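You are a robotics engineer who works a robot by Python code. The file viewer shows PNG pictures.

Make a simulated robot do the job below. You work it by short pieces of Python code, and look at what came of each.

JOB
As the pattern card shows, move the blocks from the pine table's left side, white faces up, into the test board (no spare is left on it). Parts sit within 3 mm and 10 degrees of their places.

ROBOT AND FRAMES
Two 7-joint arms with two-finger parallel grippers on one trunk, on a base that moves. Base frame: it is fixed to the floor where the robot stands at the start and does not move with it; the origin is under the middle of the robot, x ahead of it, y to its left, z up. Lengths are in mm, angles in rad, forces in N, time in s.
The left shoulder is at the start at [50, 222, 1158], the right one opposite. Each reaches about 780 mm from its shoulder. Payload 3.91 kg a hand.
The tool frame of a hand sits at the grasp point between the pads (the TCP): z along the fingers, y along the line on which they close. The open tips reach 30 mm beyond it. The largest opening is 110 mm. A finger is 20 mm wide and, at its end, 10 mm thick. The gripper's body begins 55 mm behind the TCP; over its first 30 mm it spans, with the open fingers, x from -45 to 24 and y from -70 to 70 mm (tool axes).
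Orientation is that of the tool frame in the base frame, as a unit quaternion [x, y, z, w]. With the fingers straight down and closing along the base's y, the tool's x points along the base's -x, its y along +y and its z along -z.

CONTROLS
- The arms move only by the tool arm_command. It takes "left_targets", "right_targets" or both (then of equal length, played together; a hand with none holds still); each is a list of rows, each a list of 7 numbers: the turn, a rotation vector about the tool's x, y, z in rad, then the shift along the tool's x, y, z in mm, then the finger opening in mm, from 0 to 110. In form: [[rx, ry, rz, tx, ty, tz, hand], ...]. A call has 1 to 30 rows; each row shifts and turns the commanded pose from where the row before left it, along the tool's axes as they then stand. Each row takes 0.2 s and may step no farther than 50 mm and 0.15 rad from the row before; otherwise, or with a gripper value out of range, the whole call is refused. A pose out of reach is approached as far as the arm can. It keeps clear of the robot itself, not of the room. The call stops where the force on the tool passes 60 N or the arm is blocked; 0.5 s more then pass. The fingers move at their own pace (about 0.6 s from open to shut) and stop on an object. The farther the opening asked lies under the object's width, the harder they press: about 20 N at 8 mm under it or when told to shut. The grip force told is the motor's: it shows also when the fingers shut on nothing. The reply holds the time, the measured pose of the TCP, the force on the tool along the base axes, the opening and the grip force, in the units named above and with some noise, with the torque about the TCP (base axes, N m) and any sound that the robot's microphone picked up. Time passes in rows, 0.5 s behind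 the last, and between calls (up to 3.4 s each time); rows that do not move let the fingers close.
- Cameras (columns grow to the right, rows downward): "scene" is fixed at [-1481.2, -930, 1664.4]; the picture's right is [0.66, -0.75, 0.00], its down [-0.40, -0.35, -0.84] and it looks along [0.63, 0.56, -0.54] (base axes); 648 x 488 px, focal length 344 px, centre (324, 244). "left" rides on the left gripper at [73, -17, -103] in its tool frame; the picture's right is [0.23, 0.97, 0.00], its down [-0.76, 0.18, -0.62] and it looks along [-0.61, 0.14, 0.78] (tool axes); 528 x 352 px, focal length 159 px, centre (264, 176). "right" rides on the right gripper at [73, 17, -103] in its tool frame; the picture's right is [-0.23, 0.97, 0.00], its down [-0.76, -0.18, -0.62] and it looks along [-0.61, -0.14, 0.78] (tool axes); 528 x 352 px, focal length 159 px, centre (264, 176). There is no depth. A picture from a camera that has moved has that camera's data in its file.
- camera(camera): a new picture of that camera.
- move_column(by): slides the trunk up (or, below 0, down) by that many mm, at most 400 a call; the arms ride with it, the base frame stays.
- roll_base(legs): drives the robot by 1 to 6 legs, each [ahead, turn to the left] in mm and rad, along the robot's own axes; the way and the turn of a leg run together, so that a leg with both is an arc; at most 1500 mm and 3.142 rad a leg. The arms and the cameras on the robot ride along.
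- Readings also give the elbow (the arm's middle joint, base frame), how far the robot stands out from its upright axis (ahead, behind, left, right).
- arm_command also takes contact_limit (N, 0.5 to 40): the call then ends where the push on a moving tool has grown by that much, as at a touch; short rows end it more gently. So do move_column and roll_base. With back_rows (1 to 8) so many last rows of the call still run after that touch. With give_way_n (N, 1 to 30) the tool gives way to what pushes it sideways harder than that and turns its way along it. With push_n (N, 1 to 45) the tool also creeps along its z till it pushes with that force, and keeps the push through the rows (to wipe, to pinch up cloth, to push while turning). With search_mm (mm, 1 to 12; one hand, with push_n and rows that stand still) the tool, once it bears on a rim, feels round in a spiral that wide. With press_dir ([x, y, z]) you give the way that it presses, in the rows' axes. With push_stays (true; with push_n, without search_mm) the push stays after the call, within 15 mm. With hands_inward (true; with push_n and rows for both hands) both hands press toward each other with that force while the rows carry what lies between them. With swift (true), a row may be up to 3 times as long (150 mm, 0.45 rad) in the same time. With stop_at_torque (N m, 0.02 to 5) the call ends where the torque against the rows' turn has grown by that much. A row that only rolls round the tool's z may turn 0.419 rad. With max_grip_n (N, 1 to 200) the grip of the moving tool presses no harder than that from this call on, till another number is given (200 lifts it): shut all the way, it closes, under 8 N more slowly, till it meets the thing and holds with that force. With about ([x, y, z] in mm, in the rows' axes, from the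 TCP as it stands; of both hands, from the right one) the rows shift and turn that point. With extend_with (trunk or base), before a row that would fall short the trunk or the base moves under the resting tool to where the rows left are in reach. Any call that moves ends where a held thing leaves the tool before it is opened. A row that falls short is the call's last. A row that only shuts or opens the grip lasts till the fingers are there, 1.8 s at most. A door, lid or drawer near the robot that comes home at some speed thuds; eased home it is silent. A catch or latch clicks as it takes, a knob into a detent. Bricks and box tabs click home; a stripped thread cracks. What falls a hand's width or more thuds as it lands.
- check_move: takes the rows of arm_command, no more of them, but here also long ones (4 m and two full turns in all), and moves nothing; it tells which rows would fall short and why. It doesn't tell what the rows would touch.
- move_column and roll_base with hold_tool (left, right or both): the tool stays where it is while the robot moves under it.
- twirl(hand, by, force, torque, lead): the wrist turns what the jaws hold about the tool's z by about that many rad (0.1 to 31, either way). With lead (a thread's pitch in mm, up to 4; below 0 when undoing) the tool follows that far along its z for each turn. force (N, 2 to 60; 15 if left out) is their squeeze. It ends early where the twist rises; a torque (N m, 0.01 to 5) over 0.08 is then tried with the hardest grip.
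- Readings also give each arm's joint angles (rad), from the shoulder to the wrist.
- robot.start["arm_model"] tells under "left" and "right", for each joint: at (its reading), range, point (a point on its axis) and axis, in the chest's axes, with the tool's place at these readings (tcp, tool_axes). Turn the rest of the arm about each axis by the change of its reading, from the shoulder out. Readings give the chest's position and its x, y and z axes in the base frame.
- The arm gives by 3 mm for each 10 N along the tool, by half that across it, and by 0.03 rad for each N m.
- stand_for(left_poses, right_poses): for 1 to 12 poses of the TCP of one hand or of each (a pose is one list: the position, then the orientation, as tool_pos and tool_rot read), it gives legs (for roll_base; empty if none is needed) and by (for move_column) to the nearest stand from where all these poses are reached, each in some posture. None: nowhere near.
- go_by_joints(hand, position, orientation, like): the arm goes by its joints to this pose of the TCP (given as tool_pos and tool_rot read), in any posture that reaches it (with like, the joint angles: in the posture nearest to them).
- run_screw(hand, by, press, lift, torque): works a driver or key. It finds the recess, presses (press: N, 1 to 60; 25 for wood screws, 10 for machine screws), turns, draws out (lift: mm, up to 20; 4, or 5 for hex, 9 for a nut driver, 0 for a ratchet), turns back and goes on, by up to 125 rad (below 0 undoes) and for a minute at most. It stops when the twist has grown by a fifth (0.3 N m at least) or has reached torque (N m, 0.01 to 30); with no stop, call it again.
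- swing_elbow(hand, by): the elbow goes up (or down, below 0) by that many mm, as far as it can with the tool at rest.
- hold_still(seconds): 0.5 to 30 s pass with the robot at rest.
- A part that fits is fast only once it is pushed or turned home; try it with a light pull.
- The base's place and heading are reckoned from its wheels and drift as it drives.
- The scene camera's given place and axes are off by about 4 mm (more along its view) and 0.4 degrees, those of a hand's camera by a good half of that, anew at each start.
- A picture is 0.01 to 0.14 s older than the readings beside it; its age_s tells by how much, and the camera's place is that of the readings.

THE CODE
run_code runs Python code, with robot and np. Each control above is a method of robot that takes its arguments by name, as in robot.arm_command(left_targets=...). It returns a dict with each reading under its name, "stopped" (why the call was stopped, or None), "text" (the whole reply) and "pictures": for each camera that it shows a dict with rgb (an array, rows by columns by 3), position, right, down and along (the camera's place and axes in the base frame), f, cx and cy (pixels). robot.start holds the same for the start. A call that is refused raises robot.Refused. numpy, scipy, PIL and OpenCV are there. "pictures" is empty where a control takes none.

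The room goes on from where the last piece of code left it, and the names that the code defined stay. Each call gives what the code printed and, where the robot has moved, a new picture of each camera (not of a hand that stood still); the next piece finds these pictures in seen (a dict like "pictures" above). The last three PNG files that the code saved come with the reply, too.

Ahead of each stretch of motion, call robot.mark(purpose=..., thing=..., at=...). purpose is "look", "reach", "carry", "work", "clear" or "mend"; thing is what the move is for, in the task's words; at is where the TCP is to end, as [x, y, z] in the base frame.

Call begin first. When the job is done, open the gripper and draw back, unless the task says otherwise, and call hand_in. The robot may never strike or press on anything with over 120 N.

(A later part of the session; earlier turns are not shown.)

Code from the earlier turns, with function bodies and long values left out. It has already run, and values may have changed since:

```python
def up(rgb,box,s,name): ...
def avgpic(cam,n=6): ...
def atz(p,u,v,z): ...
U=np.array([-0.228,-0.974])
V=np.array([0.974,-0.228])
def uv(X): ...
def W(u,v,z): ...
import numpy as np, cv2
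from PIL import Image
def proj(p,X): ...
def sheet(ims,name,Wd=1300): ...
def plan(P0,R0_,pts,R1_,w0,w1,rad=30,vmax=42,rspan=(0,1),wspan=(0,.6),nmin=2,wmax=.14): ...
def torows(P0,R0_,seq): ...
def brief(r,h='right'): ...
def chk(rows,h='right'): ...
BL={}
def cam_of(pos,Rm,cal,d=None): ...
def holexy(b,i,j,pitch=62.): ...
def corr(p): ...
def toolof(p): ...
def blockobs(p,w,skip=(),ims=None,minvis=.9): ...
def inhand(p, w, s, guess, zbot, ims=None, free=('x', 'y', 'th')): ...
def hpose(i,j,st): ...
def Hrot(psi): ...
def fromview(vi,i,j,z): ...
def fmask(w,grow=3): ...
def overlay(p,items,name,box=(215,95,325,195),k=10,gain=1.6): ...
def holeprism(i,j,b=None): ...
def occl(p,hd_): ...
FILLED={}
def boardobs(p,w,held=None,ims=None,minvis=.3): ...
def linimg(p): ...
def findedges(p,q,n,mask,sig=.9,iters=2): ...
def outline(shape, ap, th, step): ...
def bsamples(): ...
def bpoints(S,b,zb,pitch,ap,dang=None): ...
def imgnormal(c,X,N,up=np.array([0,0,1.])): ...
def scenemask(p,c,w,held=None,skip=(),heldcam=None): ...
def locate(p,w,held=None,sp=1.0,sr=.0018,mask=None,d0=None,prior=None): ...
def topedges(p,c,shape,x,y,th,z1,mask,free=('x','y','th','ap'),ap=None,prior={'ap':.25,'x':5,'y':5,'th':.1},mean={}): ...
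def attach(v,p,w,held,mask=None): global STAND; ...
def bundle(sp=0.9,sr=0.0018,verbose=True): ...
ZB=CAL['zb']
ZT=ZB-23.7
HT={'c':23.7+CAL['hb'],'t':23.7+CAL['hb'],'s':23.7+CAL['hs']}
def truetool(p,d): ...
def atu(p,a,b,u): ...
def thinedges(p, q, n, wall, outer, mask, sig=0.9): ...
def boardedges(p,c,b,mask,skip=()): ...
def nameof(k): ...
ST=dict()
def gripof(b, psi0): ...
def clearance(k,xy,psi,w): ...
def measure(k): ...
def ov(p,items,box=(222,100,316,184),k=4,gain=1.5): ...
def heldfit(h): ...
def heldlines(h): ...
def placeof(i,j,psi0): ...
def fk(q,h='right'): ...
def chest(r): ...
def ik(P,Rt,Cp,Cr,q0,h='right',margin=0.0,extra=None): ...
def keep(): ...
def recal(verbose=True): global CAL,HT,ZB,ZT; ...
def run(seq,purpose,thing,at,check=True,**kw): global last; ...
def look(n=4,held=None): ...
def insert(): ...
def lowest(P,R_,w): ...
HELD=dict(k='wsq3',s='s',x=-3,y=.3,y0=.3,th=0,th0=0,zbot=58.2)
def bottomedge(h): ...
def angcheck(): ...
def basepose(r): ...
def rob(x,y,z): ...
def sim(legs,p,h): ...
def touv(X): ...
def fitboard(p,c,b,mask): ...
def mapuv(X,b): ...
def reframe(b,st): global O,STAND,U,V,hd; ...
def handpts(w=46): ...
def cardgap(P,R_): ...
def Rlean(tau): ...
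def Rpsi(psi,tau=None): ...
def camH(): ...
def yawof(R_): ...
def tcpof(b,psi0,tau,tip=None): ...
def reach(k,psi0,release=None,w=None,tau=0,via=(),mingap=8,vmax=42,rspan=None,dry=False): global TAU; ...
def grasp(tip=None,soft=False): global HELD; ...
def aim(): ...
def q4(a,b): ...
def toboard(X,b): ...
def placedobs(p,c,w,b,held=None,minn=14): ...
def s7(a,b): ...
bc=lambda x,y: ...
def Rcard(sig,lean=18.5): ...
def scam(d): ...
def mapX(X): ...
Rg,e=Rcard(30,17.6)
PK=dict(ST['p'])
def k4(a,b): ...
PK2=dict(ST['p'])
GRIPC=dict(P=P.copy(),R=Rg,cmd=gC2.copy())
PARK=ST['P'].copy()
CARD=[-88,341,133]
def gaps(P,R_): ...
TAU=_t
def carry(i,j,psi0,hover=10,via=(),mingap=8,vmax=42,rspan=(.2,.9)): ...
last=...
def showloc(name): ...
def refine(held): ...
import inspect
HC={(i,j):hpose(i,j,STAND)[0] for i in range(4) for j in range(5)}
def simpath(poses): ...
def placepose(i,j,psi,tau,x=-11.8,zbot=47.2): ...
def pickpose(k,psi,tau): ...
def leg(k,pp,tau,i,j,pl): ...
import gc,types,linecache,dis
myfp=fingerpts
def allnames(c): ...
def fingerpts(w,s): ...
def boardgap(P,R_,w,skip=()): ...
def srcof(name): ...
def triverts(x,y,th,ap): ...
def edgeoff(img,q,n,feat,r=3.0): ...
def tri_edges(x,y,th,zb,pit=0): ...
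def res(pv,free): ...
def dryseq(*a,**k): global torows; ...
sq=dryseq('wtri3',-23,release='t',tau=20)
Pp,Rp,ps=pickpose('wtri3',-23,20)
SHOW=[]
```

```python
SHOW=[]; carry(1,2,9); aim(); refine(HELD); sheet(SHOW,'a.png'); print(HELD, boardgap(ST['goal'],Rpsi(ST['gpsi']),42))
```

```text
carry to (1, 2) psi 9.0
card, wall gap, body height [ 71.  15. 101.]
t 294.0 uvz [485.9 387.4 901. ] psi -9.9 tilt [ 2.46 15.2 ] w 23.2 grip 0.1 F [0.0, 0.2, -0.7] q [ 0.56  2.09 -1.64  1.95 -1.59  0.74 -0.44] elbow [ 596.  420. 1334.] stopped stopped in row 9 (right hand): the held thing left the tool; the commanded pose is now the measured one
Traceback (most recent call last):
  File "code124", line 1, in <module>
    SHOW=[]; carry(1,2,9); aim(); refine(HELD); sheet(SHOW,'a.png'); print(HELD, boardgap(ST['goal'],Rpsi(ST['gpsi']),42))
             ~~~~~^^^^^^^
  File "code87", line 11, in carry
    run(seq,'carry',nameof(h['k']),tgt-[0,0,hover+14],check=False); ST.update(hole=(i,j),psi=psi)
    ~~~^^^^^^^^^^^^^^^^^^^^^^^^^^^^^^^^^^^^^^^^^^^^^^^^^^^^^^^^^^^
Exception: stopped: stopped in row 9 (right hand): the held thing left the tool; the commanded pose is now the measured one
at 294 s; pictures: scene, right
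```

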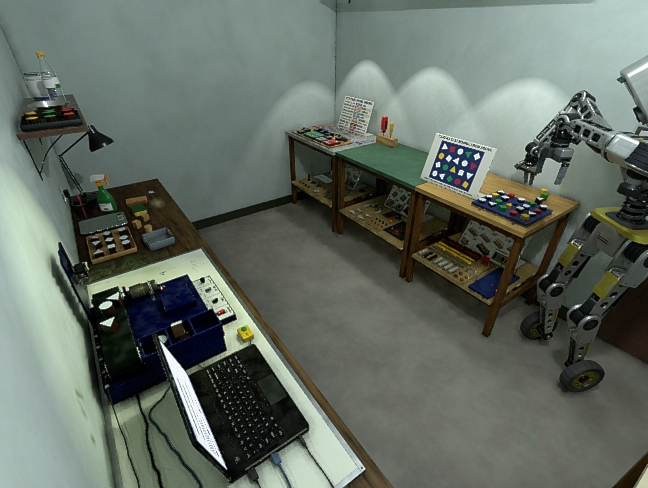

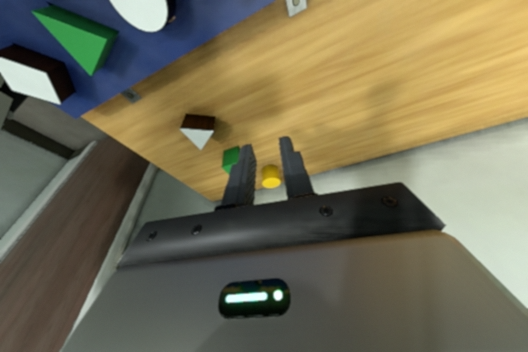

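```python
print(last['text'][:1500])
ims=[robot.camera(camera='right')['pictures']['right'] for _ in range(5)]
p=dict(ims[0]); p['rgb']=np.mean([a['rgb'].astype(float) for a in ims],0).astype(np.uint8)
Image.fromarray(cv2.resize(p['rgb'][90:200,160:300],None,fx=7,fy=7,interpolation=cv2.INTER_CUBIC)).save('a.png')
def hitz(p,px,z):
    d=p['along']+p['right']*(px[0]-p['cx'])/p['f']+p['down']*(px[1]-p['cy'])/p['f']; return p['position']+d*(z-p['position'][2])/d[2]
for px in [(180,127),(214,130),(201,150)]: print(uv(hitz(p,px,ZT+HT['t'])))
for k in ('gsq2','ycyl2'): print(k,uv(np.r_[BL[k]['x'],BL[k]['y'],0]),proj(p,np.r_[BL[k]['x'],BL[k]['y'],ZT+HT[BL[k]['shape']]]))
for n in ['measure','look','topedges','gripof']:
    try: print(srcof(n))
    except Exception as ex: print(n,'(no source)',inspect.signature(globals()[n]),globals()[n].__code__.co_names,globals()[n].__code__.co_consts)
```

```text
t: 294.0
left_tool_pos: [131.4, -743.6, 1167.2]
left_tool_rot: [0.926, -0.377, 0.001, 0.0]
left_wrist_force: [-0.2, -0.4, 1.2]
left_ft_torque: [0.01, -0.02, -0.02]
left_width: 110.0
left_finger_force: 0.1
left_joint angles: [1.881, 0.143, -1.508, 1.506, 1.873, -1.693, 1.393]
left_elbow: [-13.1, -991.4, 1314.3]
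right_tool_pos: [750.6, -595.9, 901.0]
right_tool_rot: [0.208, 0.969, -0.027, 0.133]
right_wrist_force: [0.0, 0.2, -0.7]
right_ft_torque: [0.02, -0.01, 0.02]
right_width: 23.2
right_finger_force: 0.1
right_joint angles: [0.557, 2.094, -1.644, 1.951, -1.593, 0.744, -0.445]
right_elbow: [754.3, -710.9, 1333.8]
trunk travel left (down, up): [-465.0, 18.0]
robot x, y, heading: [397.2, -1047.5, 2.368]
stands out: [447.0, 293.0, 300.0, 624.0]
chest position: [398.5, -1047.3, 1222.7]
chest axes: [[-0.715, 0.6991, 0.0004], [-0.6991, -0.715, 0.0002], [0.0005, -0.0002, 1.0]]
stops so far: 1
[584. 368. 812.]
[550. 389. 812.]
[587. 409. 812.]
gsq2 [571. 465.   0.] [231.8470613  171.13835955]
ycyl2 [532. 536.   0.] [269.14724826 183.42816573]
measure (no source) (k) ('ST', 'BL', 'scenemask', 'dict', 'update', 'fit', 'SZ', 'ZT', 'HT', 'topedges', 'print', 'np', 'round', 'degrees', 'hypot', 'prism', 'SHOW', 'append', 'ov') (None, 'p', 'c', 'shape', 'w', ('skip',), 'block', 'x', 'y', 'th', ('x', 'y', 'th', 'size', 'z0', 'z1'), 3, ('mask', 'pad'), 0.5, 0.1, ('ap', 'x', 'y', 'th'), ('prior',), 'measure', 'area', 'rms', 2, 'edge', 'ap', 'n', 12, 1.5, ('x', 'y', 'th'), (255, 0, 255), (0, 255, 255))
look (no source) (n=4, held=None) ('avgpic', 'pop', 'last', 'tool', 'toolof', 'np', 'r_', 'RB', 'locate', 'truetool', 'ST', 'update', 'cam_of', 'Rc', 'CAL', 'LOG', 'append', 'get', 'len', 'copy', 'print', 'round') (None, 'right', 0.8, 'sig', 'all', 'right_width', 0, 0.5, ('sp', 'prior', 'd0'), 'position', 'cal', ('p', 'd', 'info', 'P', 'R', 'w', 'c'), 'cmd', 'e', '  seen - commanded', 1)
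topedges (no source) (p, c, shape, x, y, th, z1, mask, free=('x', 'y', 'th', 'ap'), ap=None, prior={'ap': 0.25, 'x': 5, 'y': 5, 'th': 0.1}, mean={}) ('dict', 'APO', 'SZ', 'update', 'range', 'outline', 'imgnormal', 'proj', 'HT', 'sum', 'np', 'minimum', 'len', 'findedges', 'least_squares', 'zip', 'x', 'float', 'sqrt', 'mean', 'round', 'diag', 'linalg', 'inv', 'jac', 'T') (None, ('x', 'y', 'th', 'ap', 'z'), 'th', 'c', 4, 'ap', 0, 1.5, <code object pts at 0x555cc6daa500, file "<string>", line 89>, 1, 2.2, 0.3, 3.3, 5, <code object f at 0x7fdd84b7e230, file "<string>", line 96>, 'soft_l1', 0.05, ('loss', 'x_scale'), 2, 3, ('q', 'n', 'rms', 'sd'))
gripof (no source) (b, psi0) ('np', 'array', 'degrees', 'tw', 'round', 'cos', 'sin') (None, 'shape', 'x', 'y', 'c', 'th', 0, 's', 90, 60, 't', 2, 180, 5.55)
at 294 s; pictures: a.png
```

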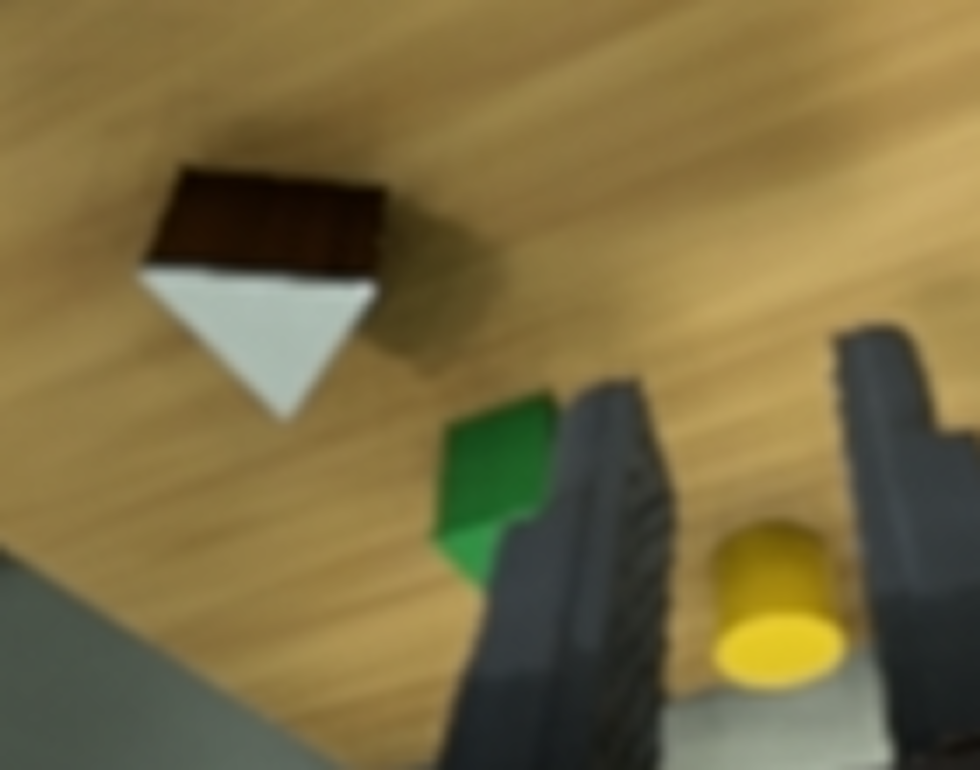

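```python
last=robot.hold_still(seconds=0.5) if False else last
ST['cmd']=None; look()
c=ST['c']; cc=dict(c); vs=np.array([hitz(c,px,ZT+HT['t']) for px in [(180,128.3),(214,130.6),(200.8,150.5)]])
ctr=vs.mean(0); mid=(vs[0]+vs[1])/2-ctr; th=np.arctan2(mid[1],mid[0])
print([np.linalg.norm(vs[i]-vs[i-1]) for i in range(3)], BL['wtri3'], HELD)
BL['wtri3']=dict(shape='t',x=ctr[0],y=ctr[1],th=th)
SHOW=[]; measure('wtri3'); measure('wtri3'); sheet(SHOW,'a.png'); print(uv(np.r_[BL['wtri3']['x'],BL['wtri3']['y'],0]))
for ps in (-90,-30,30,90):
    Pp,Rp,p_=pickpose('wtri3',ps,0); print(round(p_,1),np.round(Hrot(p_).T@([BL['wtri3']['x'],BL['wtri3']['y']]-Pp[:2]),1),clearance('wtri3',Pp[:2],p_,50),np.round(gaps(Pp,Rp)),boardgap(Pp,Rp,50))
for pl,yy in ((9,-5.5),(-111,-5.5),(-51,5.5),(69,5.5)):
    Pq=np.r_[HC[(1,2)]-Hrot(pl)@np.array([0,yy]),ZB-14+48]; print(pl,yy,boardgap(Pq,Rpsi(pl,0),43),np.round(gaps(Pq,Rpsi(pl,0))))
```

```text
[np.float64(40.33257497009362), np.float64(39.67826841273891), np.float64(42.36271214044396)] {'shape': 't', 'x': np.float64(901.8005704067468), 'y': np.float64(-608.7579507505536), 'th': np.float64(-2.225585150807249), 'gone': True} {'k': 'wtri3', 's': 't', 'x': np.float64(5.835014204146316), 'y': np.float64(-5.443892790227612), 'y0': np.float64(-5.4500000000000535), 'th': np.float64(-1.564044834104428), 'th0': np.float64(-1.5707963267948966), 'zbot': np.float64(49.42990778608407)}
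measure wtri3 area [-0.16 -0.22  2.08  5.87] edge [-0.28 -0.48  1.98 11.57 53.    0.07]
measure wtri3 area [0.12 0.26 0.1  5.87] edge [-0.    0.    0.   11.57 53.    0.06]
[576. 390.   0.]
-61.8 [0.  5.5] {} [132. 140. 103.] ({}, -5.7)
-1.8 [ 0.  -5.6] {} [172. 154. 103.] ({}, -5.7)
58.2 [0.  5.5] {} [169. 129. 103.] ({}, -5.7)
118.2 [-0.  -5.5] {} [170. 143. 103.] ({}, -5.7)
9 -5.5 ({(1, 1): 1.2}, 4.0) [116. 325. 113.]
-111 -5.5 ({(2, 2): 10.0, (0, 2): 5.2}, 4.0) [ 92. 300. 113.]
-51 5.5 ({(2, 2): 8.4}, 4.0) [ 85. 311. 113.]
69 5.5 ({(2, 2): 10.0, (0, 2): 5.2}, 4.0) [122. 305. 113.]
at 294 s; pictures: a.png
```

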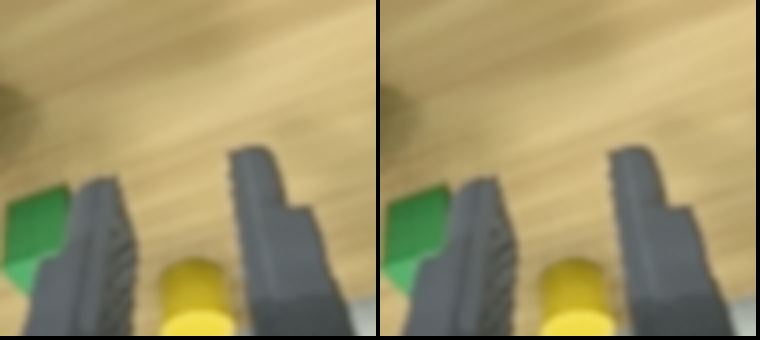

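```python
print('card grip axes',np.round([[Rg.apply(a)[:2]@U,Rg.apply(a)[:2]@V,Rg.apply(a)[2]] for a in np.eye(3)],2).tolist(), 'psi-90',np.round([[Rpsi(-90,0).apply(a)[:2]@U,Rpsi(-90,0).apply(a)[:2]@V,Rpsi(-90,0).apply(a)[2]] for a in np.eye(3)],2).tolist())
Pp,Rp,p_=pickpose('wtri3',-62,0); Pq=np.r_[HC[(1,2)]-Hrot(-51)@np.array([0,5.5]),ZB-14+48]; Rq=Rpsi(-51,0)
t1=simpath([(Pp+[0,0,45],Rp),(Pp,Rp),(Pp+[0,0,70],Rp),(Pq+[0,0,60],Rq),(Pq,Rq),(Pq+[0,0,50],Rq)]); print(t1[:400]); assert 'every row' in t1
run0=run
def runm(seq,purpose,*a,**k): return run0(seq,'mend',*a,**k)
sq=dryseq('wtri3',-62,tau=0)
for P_,Rr,w_ in sq: print(uv(P_),round(w_,1),round(float((P_+Rr.apply(myfp(w_)))[:,2].min()-ZT),1))
```

```text
card grip axes [[-0.87, 0.15, 0.48], [0.0, 0.95, -0.3], [-0.5, -0.26, -0.83]] psi-90 [[-1.0, -0.0, 0.0], [-0.0, 1.0, 0.0], [0.0, 0.0, -1.0]]
every row is in reach
reach wtri3 psi -61.8 near {}
card, wall gap, body height [ 79. 140. 103.]
[488. 386. 900.] 23.2 88.7
[496. 385. 899.] 23.2 87.6
[509. 385. 898.] 26.2 85.9
[524. 385. 896.] 32.2 84.0
[540. 385. 894.] 38.3 82.3
[555. 385. 892.] 44.3 80.7
[570. 385. 887.] 50.3 76.1
[577. 385. 876.] 50.3 66.5
[579. 385. 869.] 50.3 59.1
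[579. 385. 866.] 50.3 56.5
[579. 385. 828.] 50.3 18.0
at 294 s; pictures: scene
```

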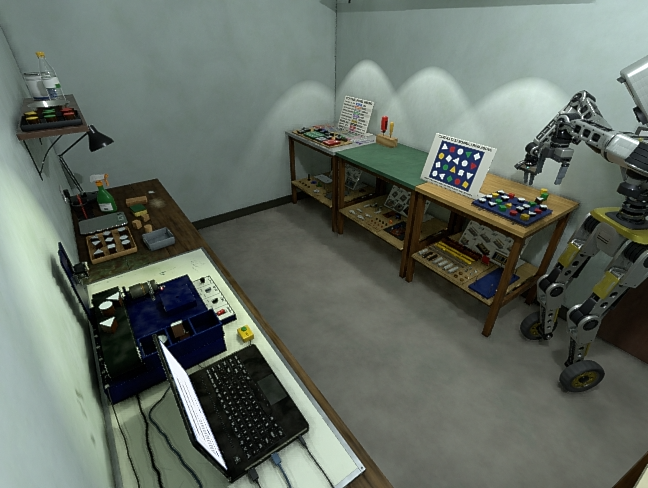

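```python
run=runm
try:
    SHOW=[]; reach('wtri3',-62,tau=0)
finally: run=run0
look(); measure('wtri3'); sheet(SHOW,'a.png'); print(TAU)
```

```text
reach wtri3 psi -61.8 near {}
card, wall gap, body height [ 79. 140. 103.]
t 296.3 uvz [578.6 385.5 868.6] psi -61.8 tilt [-0.09 -0.21] w 50.3 grip 0.0 F [0.1, -0.1, -0.5] q [ 0.77  2.21 -2.1   2.15 -1.91  0.33  0.59] elbow [ 636.  456. 1332.] stopped None
  seen - commanded [0.3 0.9 1.1] 68
measure wtri3 area [0.48 0.36 0.06 5.8 ] edge [ 0.38  0.16  0.14 11.54 62.    0.06]
0
at 296 s; pictures: scene, right, a.png
```

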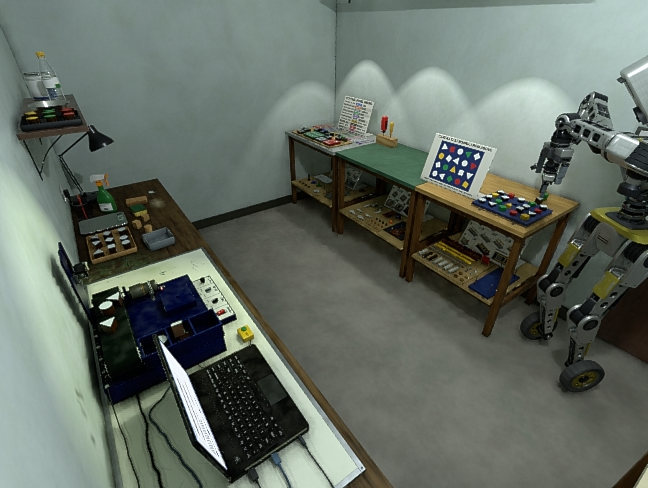

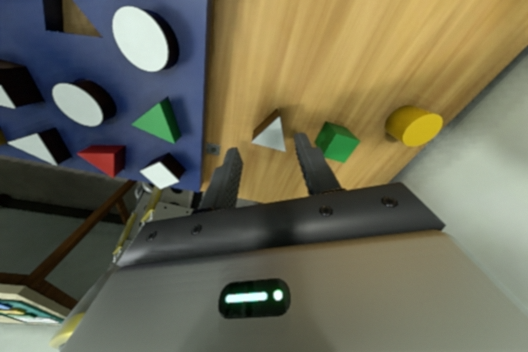

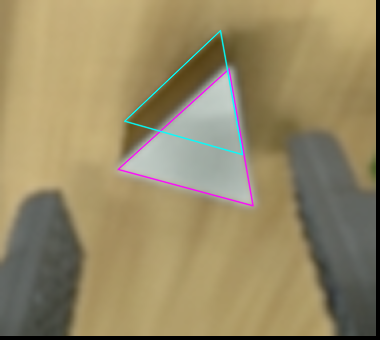

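```python
run=runm
try:
    SHOW=[]; grasp()
finally: run=run0
sheet(SHOW,'a.png'); print(HELD)
```

```text
seen - commanded [0.3 0.9 1.2] 69
measure wtri3 area [ 0.11  0.2  -0.09  5.89] edge [ 0.   -0.   -0.01 11.55 62.    0.06]
shift [ 0.1 -0.8] psi -61.6 gaps [132. 139. 103.]
t 298.0 uvz [581.  386.8 829.5] psi -61.8 tilt [-0.09 -0.21] w 33.0 grip 20.0 F [-0.3, -0.1, 0.6] q [ 0.94  2.11 -2.28  2.06 -2.08  0.33  0.74] elbow [ 626.  460. 1296.] stopped None
  seen - commanded [0.6 0.2 1.3] 54
zbot 48.2 planned x 0.0
held [-0.87  5.67  0.33 11.49 41.    0.13] 0.06 0.387
{'k': 'wtri3', 's': 't', 'x': np.float64(-0.8651931509134074), 'y': np.float64(5.671372490767305), 'y0': np.float64(5.649999999999976), 'th': np.float64(3.6708966039431883), 'th0': np.float64(3.665191429188092), 'zbot': np.float64(48.16307428044274)}
at 298 s; pictures: scene, right, a.png
```

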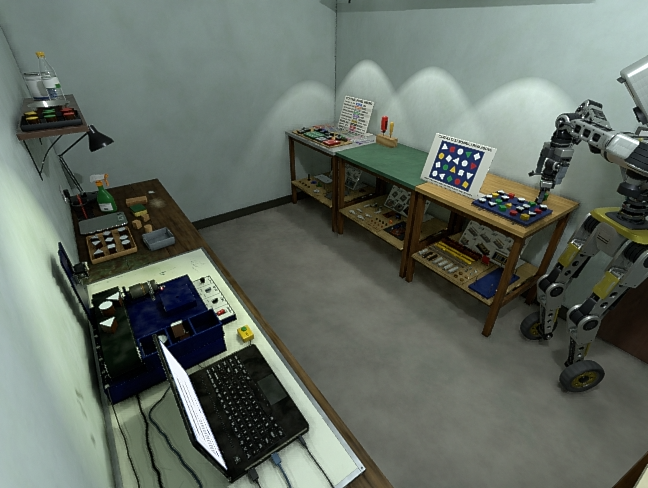

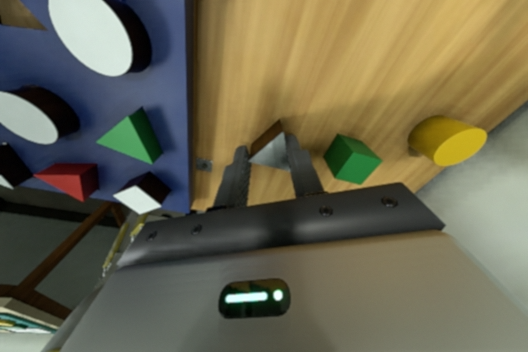

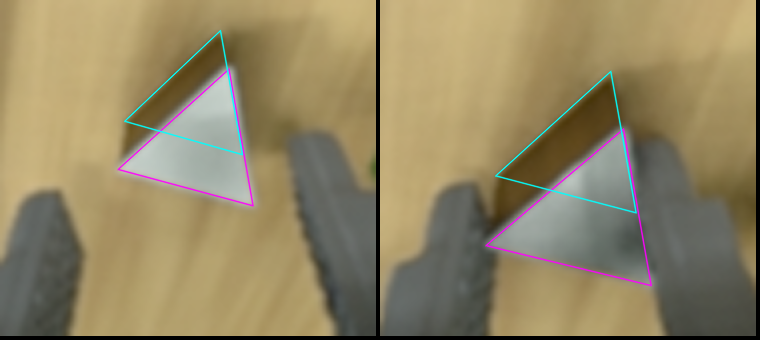

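```python
SHOW=[]; carry(1,2,-51,vmax=30); aim(); refine(HELD); sheet(SHOW,'a.png'); print(HELD, boardgap(ST['goal'],Rpsi(ST['gpsi']),45))
```

```text
carry to (1, 2) psi -51.0
card, wall gap, body height [ 86. 139. 107.]
t 301.3 uvz [528.8 213.6 861.8] psi -51.0 tilt [ 0.22 -0.07] w 33.0 grip 20.5 F [0.6, 0.3, 0.2] q [ 0.7   1.84 -1.58  2.14 -1.92  0.75  0.82] elbow [ 557.  404. 1268.] stopped None
  seen - commanded [0.8 0.7 0.9] 58
held [-4.73  6.21  0.43 10.97 42.    0.22] 0.06 0.128
slipped 6.3
held [-1.08  5.77  0.4  11.55 44.    0.22] 0.062 0.13
aim: need [ 0.59 -0.47] dpsi -0.13 height 3.4 edges (58, 0.13, array([0.46, 0.61, 0.11])) d [-0.3  0.3  0.8] bottom (1.99, 19)
Traceback (most recent call last):
  File "code130", line 1, in <module>
    SHOW=[]; carry(1,2,-51,vmax=30); aim(); refine(HELD); sheet(SHOW,'a.png'); print(HELD, boardgap(ST['goal'],Rpsi(ST['gpsi']),45))
                                     ~~~^^
Exception: look again
at 301 s; pictures: scene, right
```

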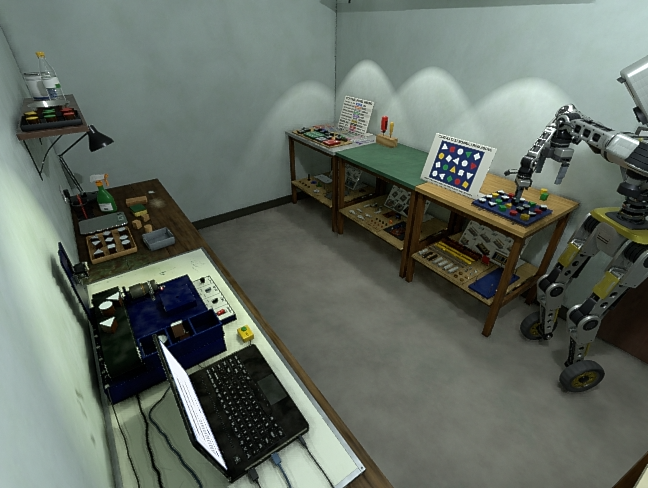

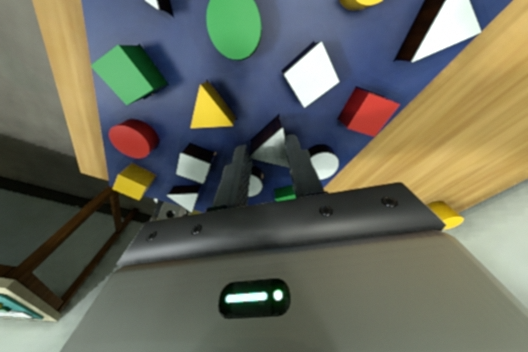

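```python
print(HELD); refine(HELD); sheet(SHOW,'a.png')
p=ST['p']; g=(np.clip(p['rgb']/255*2.0,0,1)**.8*255).astype(np.uint8)
Image.fromarray(cv2.resize(g[95:185,220:310],None,fx=9,fy=9,interpolation=cv2.INTER_CUBIC)).save('b.png')
print(boardgap(ST['goal'],Rpsi(ST['gpsi']),45))
```

```text
{'k': 'wtri3', 's': 't', 'x': np.float64(-1.080787792475142), 'y': np.float64(5.7746586574032275), 'y0': np.float64(5.649999999999976), 'th': np.float64(3.672228271181557), 'th0': np.float64(3.665191429188092), 'zbot': np.float64(54.451556500728515)}
refined by [0.3  0.51 0.1 ] landmarks 8 [ 0.  -0.1 -0.5 -0.3  0.2 -0.  -0.1  0.2  0.2  0.2  0.   0.3 -0.1  0.3 -0.2  0.1] edges 59 median 0.05 sd [0.21 0.17 0.09]
need [ 0.93 -0.95]
({(2, 2): 9.4}, 10.5)
at 301 s; pictures: a.png, b.png
```

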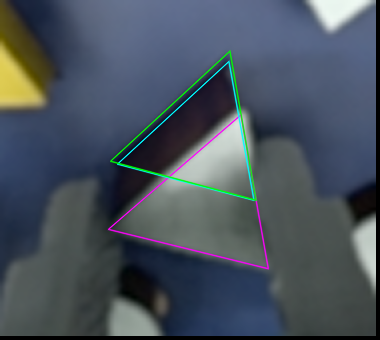

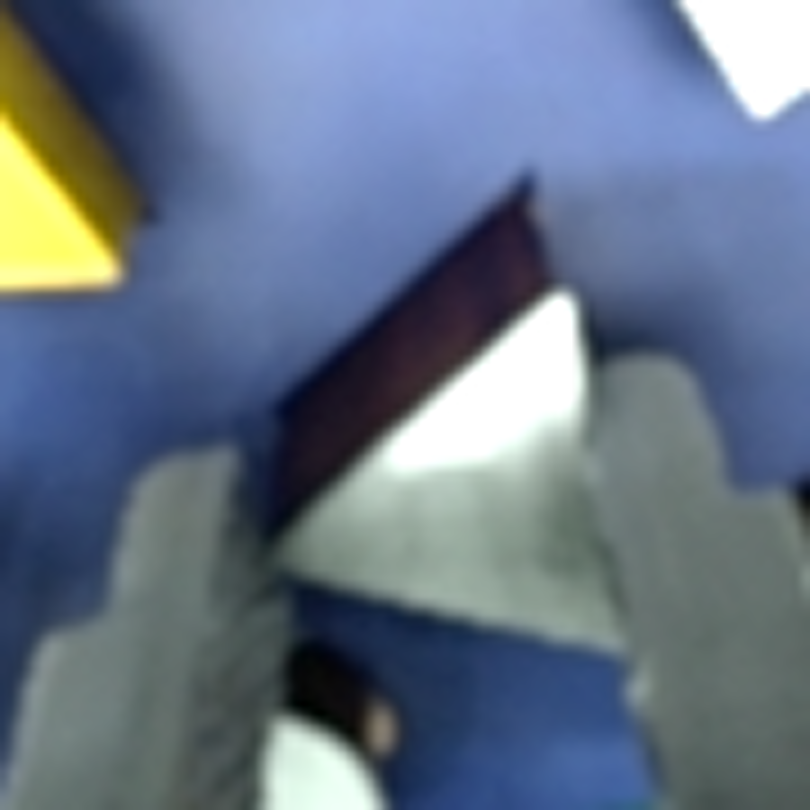

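```python
SHOW=[]; insert(); sheet(SHOW,'a.png'); print(len(FILLED))
```

```text
t 303.2 uvz [530.1 213.3 844.8] psi -50.9 tilt [ 0.11 -0.04] w 33.0 grip 20.0 F [0.8, 0.8, 0.5] q [ 0.68  1.79 -1.6   2.11 -1.98  0.72  0.87] elbow [ 552.  397. 1257.] stopped stopped in row 6 (right hand): the force on the tool changed by as much as was asked; the commanded pose now lies on the row's line, as far along as the tool got
end - goal [-0.8 -0.2 -0.1]
20
at 303 s; pictures: scene, right, a.png
```

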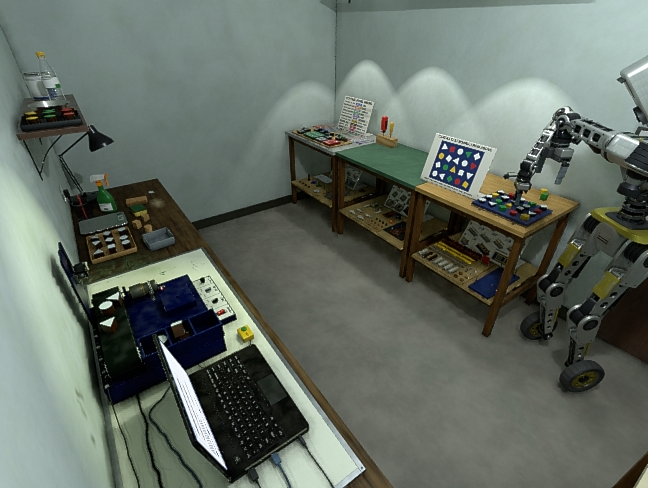

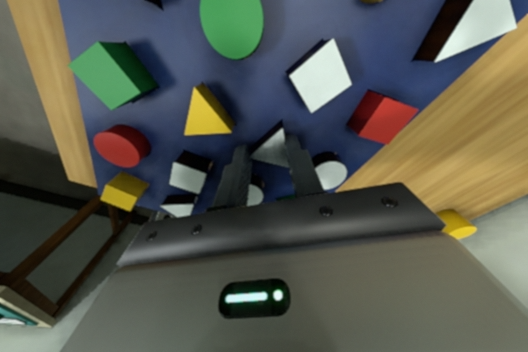

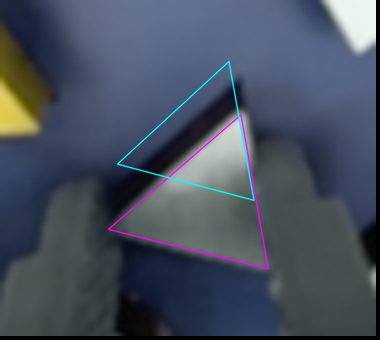

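```python
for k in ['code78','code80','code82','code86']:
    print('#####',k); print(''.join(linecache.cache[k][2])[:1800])
print(uv(PARK),uv(GRIPC['P']),uv(GRIPC['cmd']),np.round(e,3),CARD)
Sx=avgpic('scene',4); up(Sx['rgb'],(400,110,590,240),6,'a.png')
Image.fromarray(np.concatenate([ov(PK,[],box=(150,0,400,230),k=3,gain=1),ov(PK2,[],box=(150,0,400,230),k=3,gain=1)],1)).save('b.png')
```

```text
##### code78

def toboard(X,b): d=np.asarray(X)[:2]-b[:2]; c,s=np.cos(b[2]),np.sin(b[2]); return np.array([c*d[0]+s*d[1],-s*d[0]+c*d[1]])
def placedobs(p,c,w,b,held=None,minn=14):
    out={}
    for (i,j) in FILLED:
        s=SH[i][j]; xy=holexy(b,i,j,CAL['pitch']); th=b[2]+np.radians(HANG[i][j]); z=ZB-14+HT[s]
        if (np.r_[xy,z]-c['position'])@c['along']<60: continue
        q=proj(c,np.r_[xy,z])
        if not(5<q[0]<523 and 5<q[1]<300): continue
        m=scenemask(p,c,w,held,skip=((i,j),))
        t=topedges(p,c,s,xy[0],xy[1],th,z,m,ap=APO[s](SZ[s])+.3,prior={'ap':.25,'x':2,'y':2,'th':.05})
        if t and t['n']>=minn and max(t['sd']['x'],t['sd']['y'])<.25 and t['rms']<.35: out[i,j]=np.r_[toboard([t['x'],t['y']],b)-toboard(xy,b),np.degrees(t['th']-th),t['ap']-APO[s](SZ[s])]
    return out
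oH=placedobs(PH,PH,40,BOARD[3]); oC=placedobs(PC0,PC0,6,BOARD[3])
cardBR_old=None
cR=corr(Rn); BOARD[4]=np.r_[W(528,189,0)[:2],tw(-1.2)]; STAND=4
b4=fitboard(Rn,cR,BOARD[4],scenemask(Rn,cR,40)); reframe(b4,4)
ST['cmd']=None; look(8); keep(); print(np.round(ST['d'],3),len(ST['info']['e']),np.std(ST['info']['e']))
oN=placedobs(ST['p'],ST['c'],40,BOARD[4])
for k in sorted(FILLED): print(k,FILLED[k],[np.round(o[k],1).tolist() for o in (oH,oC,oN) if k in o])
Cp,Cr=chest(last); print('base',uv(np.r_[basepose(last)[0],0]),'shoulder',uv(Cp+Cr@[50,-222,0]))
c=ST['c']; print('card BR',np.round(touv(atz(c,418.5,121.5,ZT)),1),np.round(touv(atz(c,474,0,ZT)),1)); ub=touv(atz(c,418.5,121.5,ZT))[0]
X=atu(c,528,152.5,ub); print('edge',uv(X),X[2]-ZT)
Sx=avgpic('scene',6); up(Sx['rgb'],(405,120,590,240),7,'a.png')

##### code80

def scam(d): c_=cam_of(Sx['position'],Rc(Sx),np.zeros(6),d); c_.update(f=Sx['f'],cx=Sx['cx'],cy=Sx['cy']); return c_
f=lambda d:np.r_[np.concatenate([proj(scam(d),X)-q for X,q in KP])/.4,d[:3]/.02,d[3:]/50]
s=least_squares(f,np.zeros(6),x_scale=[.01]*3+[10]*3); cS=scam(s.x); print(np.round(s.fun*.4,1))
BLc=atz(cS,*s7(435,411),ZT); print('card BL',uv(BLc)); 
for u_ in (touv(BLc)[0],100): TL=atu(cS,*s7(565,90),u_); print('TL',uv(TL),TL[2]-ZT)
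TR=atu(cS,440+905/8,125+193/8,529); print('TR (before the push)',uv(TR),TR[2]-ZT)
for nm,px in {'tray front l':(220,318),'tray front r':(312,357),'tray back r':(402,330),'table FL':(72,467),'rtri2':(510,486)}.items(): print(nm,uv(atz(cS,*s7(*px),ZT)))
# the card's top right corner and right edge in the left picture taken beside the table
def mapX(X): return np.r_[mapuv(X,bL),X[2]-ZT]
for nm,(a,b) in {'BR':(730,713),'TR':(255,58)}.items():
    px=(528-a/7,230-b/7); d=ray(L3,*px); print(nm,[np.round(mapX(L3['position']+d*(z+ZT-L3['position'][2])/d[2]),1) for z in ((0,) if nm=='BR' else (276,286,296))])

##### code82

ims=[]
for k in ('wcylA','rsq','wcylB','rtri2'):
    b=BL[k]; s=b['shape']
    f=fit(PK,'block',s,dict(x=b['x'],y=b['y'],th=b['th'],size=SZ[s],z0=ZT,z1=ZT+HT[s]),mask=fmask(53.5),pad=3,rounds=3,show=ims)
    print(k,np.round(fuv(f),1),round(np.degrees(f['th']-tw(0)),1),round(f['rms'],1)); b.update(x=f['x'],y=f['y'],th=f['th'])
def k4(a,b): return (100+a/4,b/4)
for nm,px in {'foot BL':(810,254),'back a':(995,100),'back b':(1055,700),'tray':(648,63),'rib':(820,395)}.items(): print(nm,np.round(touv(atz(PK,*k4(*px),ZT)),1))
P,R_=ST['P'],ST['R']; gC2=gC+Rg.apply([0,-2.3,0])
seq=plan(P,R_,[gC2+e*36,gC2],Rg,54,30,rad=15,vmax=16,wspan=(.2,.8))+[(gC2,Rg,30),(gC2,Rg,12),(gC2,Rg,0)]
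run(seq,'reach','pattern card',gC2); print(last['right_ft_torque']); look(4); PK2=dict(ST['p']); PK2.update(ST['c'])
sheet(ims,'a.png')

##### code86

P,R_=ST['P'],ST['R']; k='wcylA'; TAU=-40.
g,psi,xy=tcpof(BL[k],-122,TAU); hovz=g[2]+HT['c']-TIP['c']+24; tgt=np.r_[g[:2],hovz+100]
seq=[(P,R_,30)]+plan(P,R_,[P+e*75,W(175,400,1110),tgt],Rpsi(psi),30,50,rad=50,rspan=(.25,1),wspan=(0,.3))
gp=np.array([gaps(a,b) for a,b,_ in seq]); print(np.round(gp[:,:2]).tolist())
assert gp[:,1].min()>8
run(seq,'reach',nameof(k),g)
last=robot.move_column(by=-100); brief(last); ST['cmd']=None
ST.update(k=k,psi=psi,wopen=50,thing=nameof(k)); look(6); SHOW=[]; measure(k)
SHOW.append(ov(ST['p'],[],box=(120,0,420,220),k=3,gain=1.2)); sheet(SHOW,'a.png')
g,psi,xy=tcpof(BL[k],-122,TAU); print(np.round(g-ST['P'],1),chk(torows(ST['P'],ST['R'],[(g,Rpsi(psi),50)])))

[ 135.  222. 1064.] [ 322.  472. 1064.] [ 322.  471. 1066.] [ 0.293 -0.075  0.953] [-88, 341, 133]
at 303 s; pictures: a.png, b.png
```

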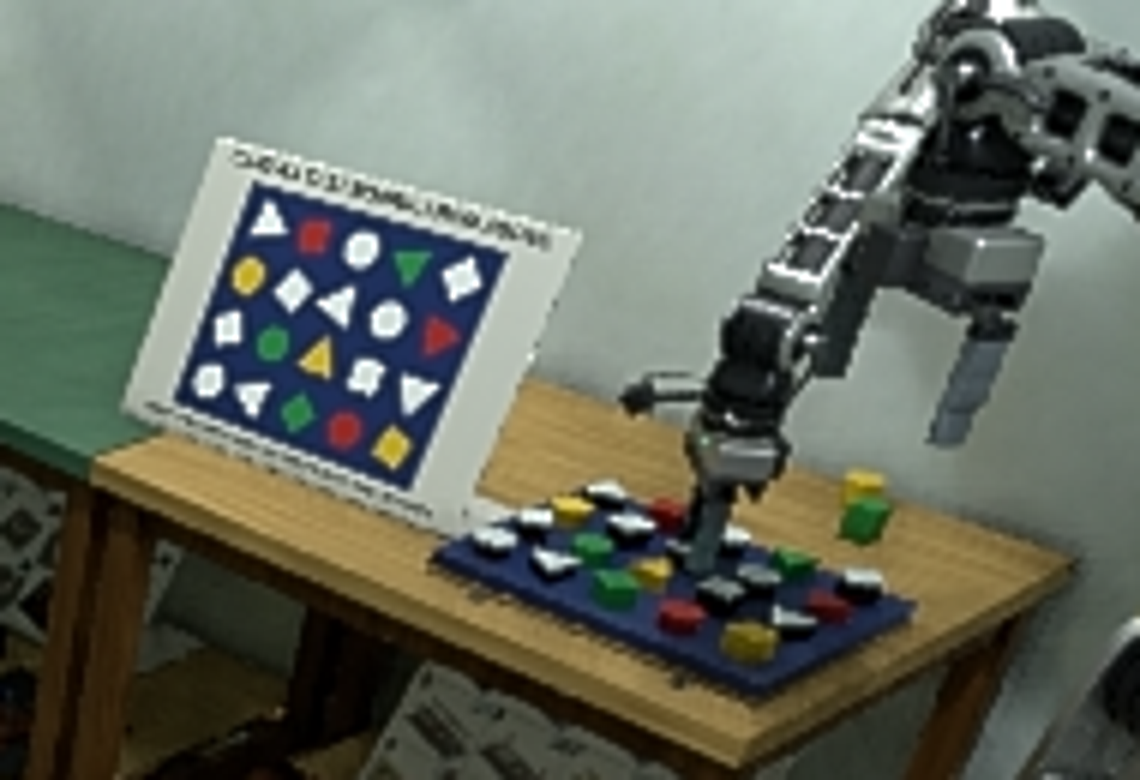

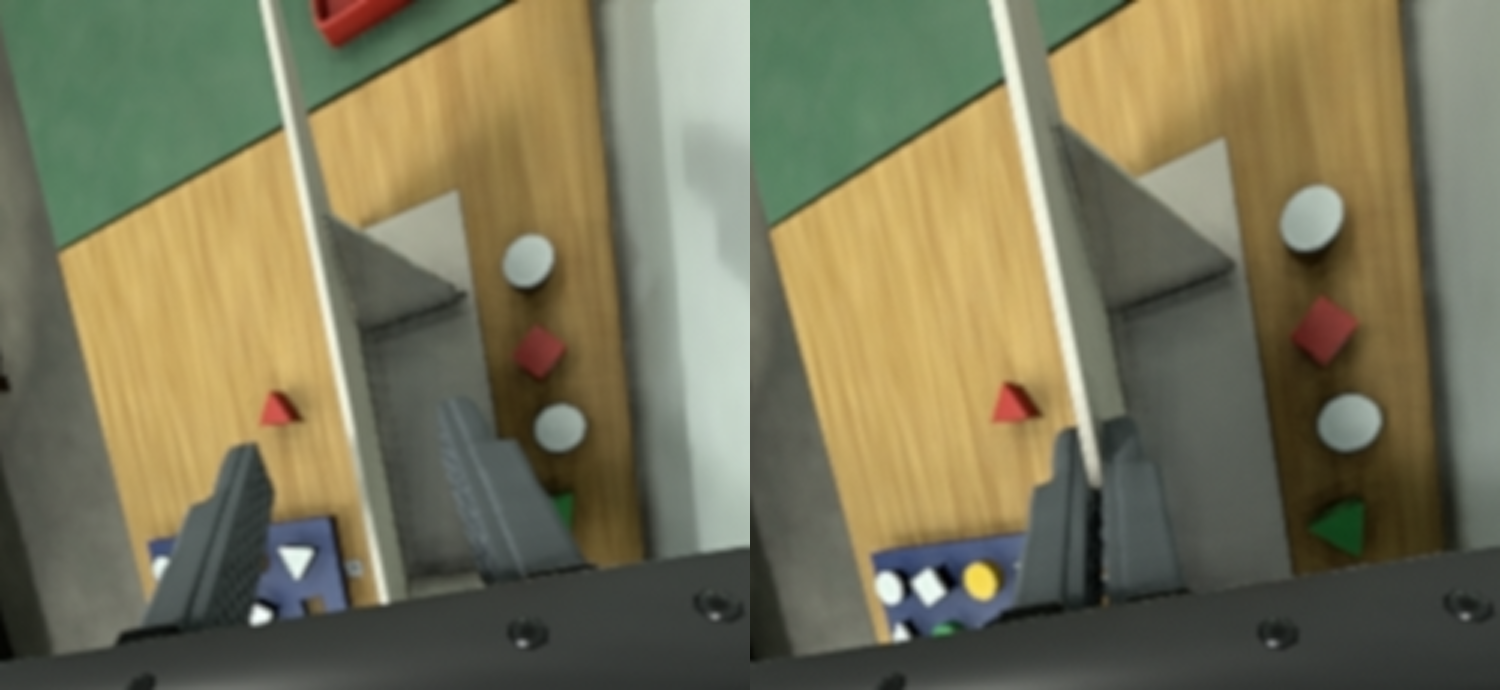

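```python
Rg,e=Rcard(30,17.6); gP=PARK+[0,0,1.0]; hov=gP+e*66
P,R_=ST['P'],ST['R']; print(uv(P),uv(hov))
seq=[(P,R_,45)]+plan(P,R_,[P+[0,0,75],W(440,232,1075),W(290,250,hov[2]+35),hov+e*28,hov],Rg,45,54,rad=60,rspan=(.15,.85),wspan=(.3,.7),vmax=45)
for a,b_,w_ in seq: print(uv(a),np.round(gaps(a,b_)),boardgap(a,b_,w_,skip=[(1,2)]), round(np.linalg.norm(a-b_.apply([0,0,190])-W(793,224,1223))))
back=GRIPC['P']-np.r_[V,0]*4
print(chk(torows(P,R_,seq+[(gP,Rg,54),(gP+[0,0,65],Rg,0),(back+[0,0,65],Rg,0),(back,Rg,0)])),len(seq))
```

```text
[530. 212. 844.] [ 135.  242. 1128.]
[530. 212. 844.] [ 87. 311. 119.] ({(2, 2): 9.1}, 10.4) 325
[530. 212. 848.] [ 87. 311. 123.] ({(2, 2): 9.2}, 14.3) 322
[530. 212. 859.] [ 87. 311. 135.] ({(2, 2): 11.9}, 26.0) 316
[529. 212. 879.] [ 86. 311. 154.] ({}, 45.5) 306
[525. 213. 906.] [ 82. 308. 180.] ({}, 72.3) 295
[515. 215. 939.] [ 74. 303. 212.] ({}, 105.2) 288
[496. 220. 977.] [ 57. 295. 246.] ({}, 142.3) 289
[ 474.  224. 1016.] [ 42. 287. 281.] ({}, 179.7) 298
[ 450.  229. 1053.] [ 64. 279. 313.] ({}, 215.6) 315
[ 419.  234. 1084.] [ 51. 270. 340.] ({}, 246.0) 340
[ 382.  239. 1109.] [ 15. 260. 361.] ({}, 269.8) 371
[ 344.  244. 1131.] [ 22. 250. 378.] ({}, 291.2) 404
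[ 304.  247. 1150.] [ 37. 242. 392.] ({}, 308.8) 438
[ 261.  250. 1159.] [ 45. 237. 396.] ({}, 316.9) 472
[ 218.  250. 1159.] [ 45. 235. 391.] ({}, 315.9) 504
[ 183.  250. 1157.] [ 42. 235. 386.] ({}, 313.2) 531
[ 156.  249. 1152.] [ 36. 236. 379.] ({}, 307.5) 554
[ 140.  246. 1142.] [ 27. 239. 369.] ({}, 297.6) 568
[ 135.  243. 1132.] [ 17. 242. 359.] ({}, 287.7) 571
[ 135.  242. 1128.] [ 16. 243. 355.] ({}, 284.0) 571
True 20
at 303 s; pictures: scene
```

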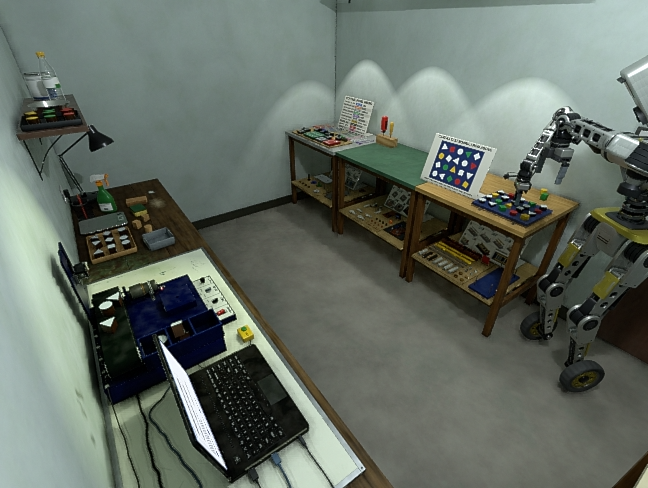

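```python
seq=[(P,R_,45)]+plan(P,R_,[P+[0,0,85],W(470,228,1095),W(320,248,hov[2]+42),hov+e*30,hov],Rg,45,54,rad=60,rspan=(.2,.85),wspan=(.3,.7),vmax=45)
gp=np.array([gaps(a,b_)[0] for a,b_,_ in seq]); ds=[round(np.linalg.norm(a-b_.apply([0,0,190])-W(793,224,1223))) for a,b_,_ in seq]; print(np.round(gp),ds)
assert gp[:-3].min()>24 and min(ds)>240 and chk(torows(P,R_,seq+[(gP,Rg,54)]))
run(seq,'reach','pattern card',gP); look(6); PK5=dict(ST['p']); PK5.update(ST['c'])
Q=np.array([W(20,226,ZT+293),W(210,226,ZT+293)])
Image.fromarray(np.concatenate([ov(PK,[],box=(150,0,400,230),k=3,gain=1),ov(PK5,[(PK5,Q,(255,0,255))],box=(150,0,400,230),k=3,gain=1)],1)).save('a.png')
```

```text
[87. 87. 87. 87. 85. 81. 71. 59. 79. 79. 52. 32. 45. 52. 51. 48. 44. 37. 26. 17. 16.] [325, 322, 316, 306, 295, 286, 281, 283, 291, 314, 345, 379, 414, 448, 481, 510, 535, 557, 569, 571, 571]
t 308.2 uvz [ 135.6  244.2 1129.5] psi -100.1 tilt [-28.78 -15.05] w 54.3 grip 0.1 F [0.0, 0.2, 0.6] q [ 1.02  1.36 -0.25  0.63 -2.09  1.34  0.21] elbow [ 510.  311. 1206.] stopped None
  seen - commanded [ 1.3 -1.6  0.4] None
at 308 s; pictures: scene, right, a.png
```

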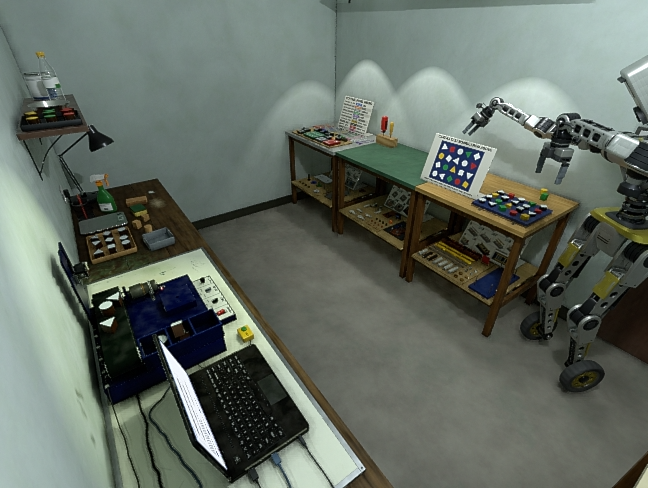

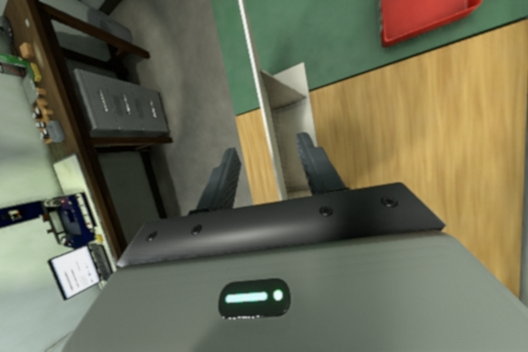

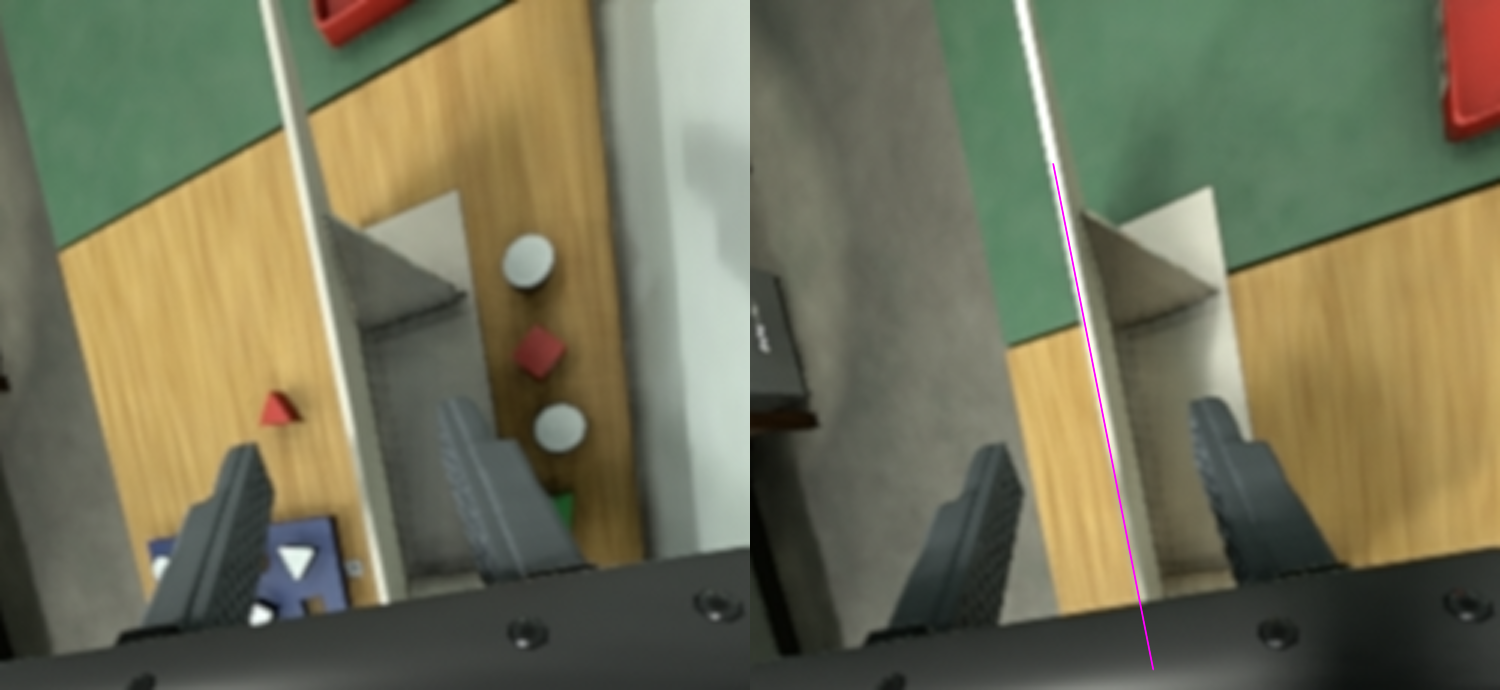

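```python
for nm,px in {'tray':(385,45),'tray2':(478,10)}.items(): print(nm,np.round(touv(atz(PK5,*px,ZT+30)),1))
P,R_=ST['P'],ST['R']; g2=gP+Rg.apply([0,.3,0])
seq=plan(P,R_,[g2+e*36,g2],Rg,54,30,rad=15,vmax=16,wspan=(.2,.8))+[(g2,Rg,12),(g2,Rg,0)]
run(seq,'reach','pattern card',g2); print(last['right_ft_torque']); look(4); PK6=dict(ST['p']); PK6.update(ST['c'])
Image.fromarray(np.concatenate([ov(PK2,[],box=(150,0,400,230),k=3,gain=1),ov(PK6,[],box=(150,0,400,230),k=3,gain=1)],1)).save('a.png')
```

```text
tray [-37.4 403.4]
tray2 [-34.8 528.1]
t 310.7 uvz [ 134.7  223.1 1067.2] psi -99.6 tilt [-28.65 -15.23] w 2.9 grip 19.8 F [0.8, -0.7, -0.4] q [ 0.69  1.35 -0.19  0.69 -1.92  1.17  0.27] elbow [ 512.  318. 1183.] stopped None
[0.22, 0.0, 0.06]
  seen - commanded [ 1.5 -1.4  1.6] None
at 311 s; pictures: scene, right, a.png
```

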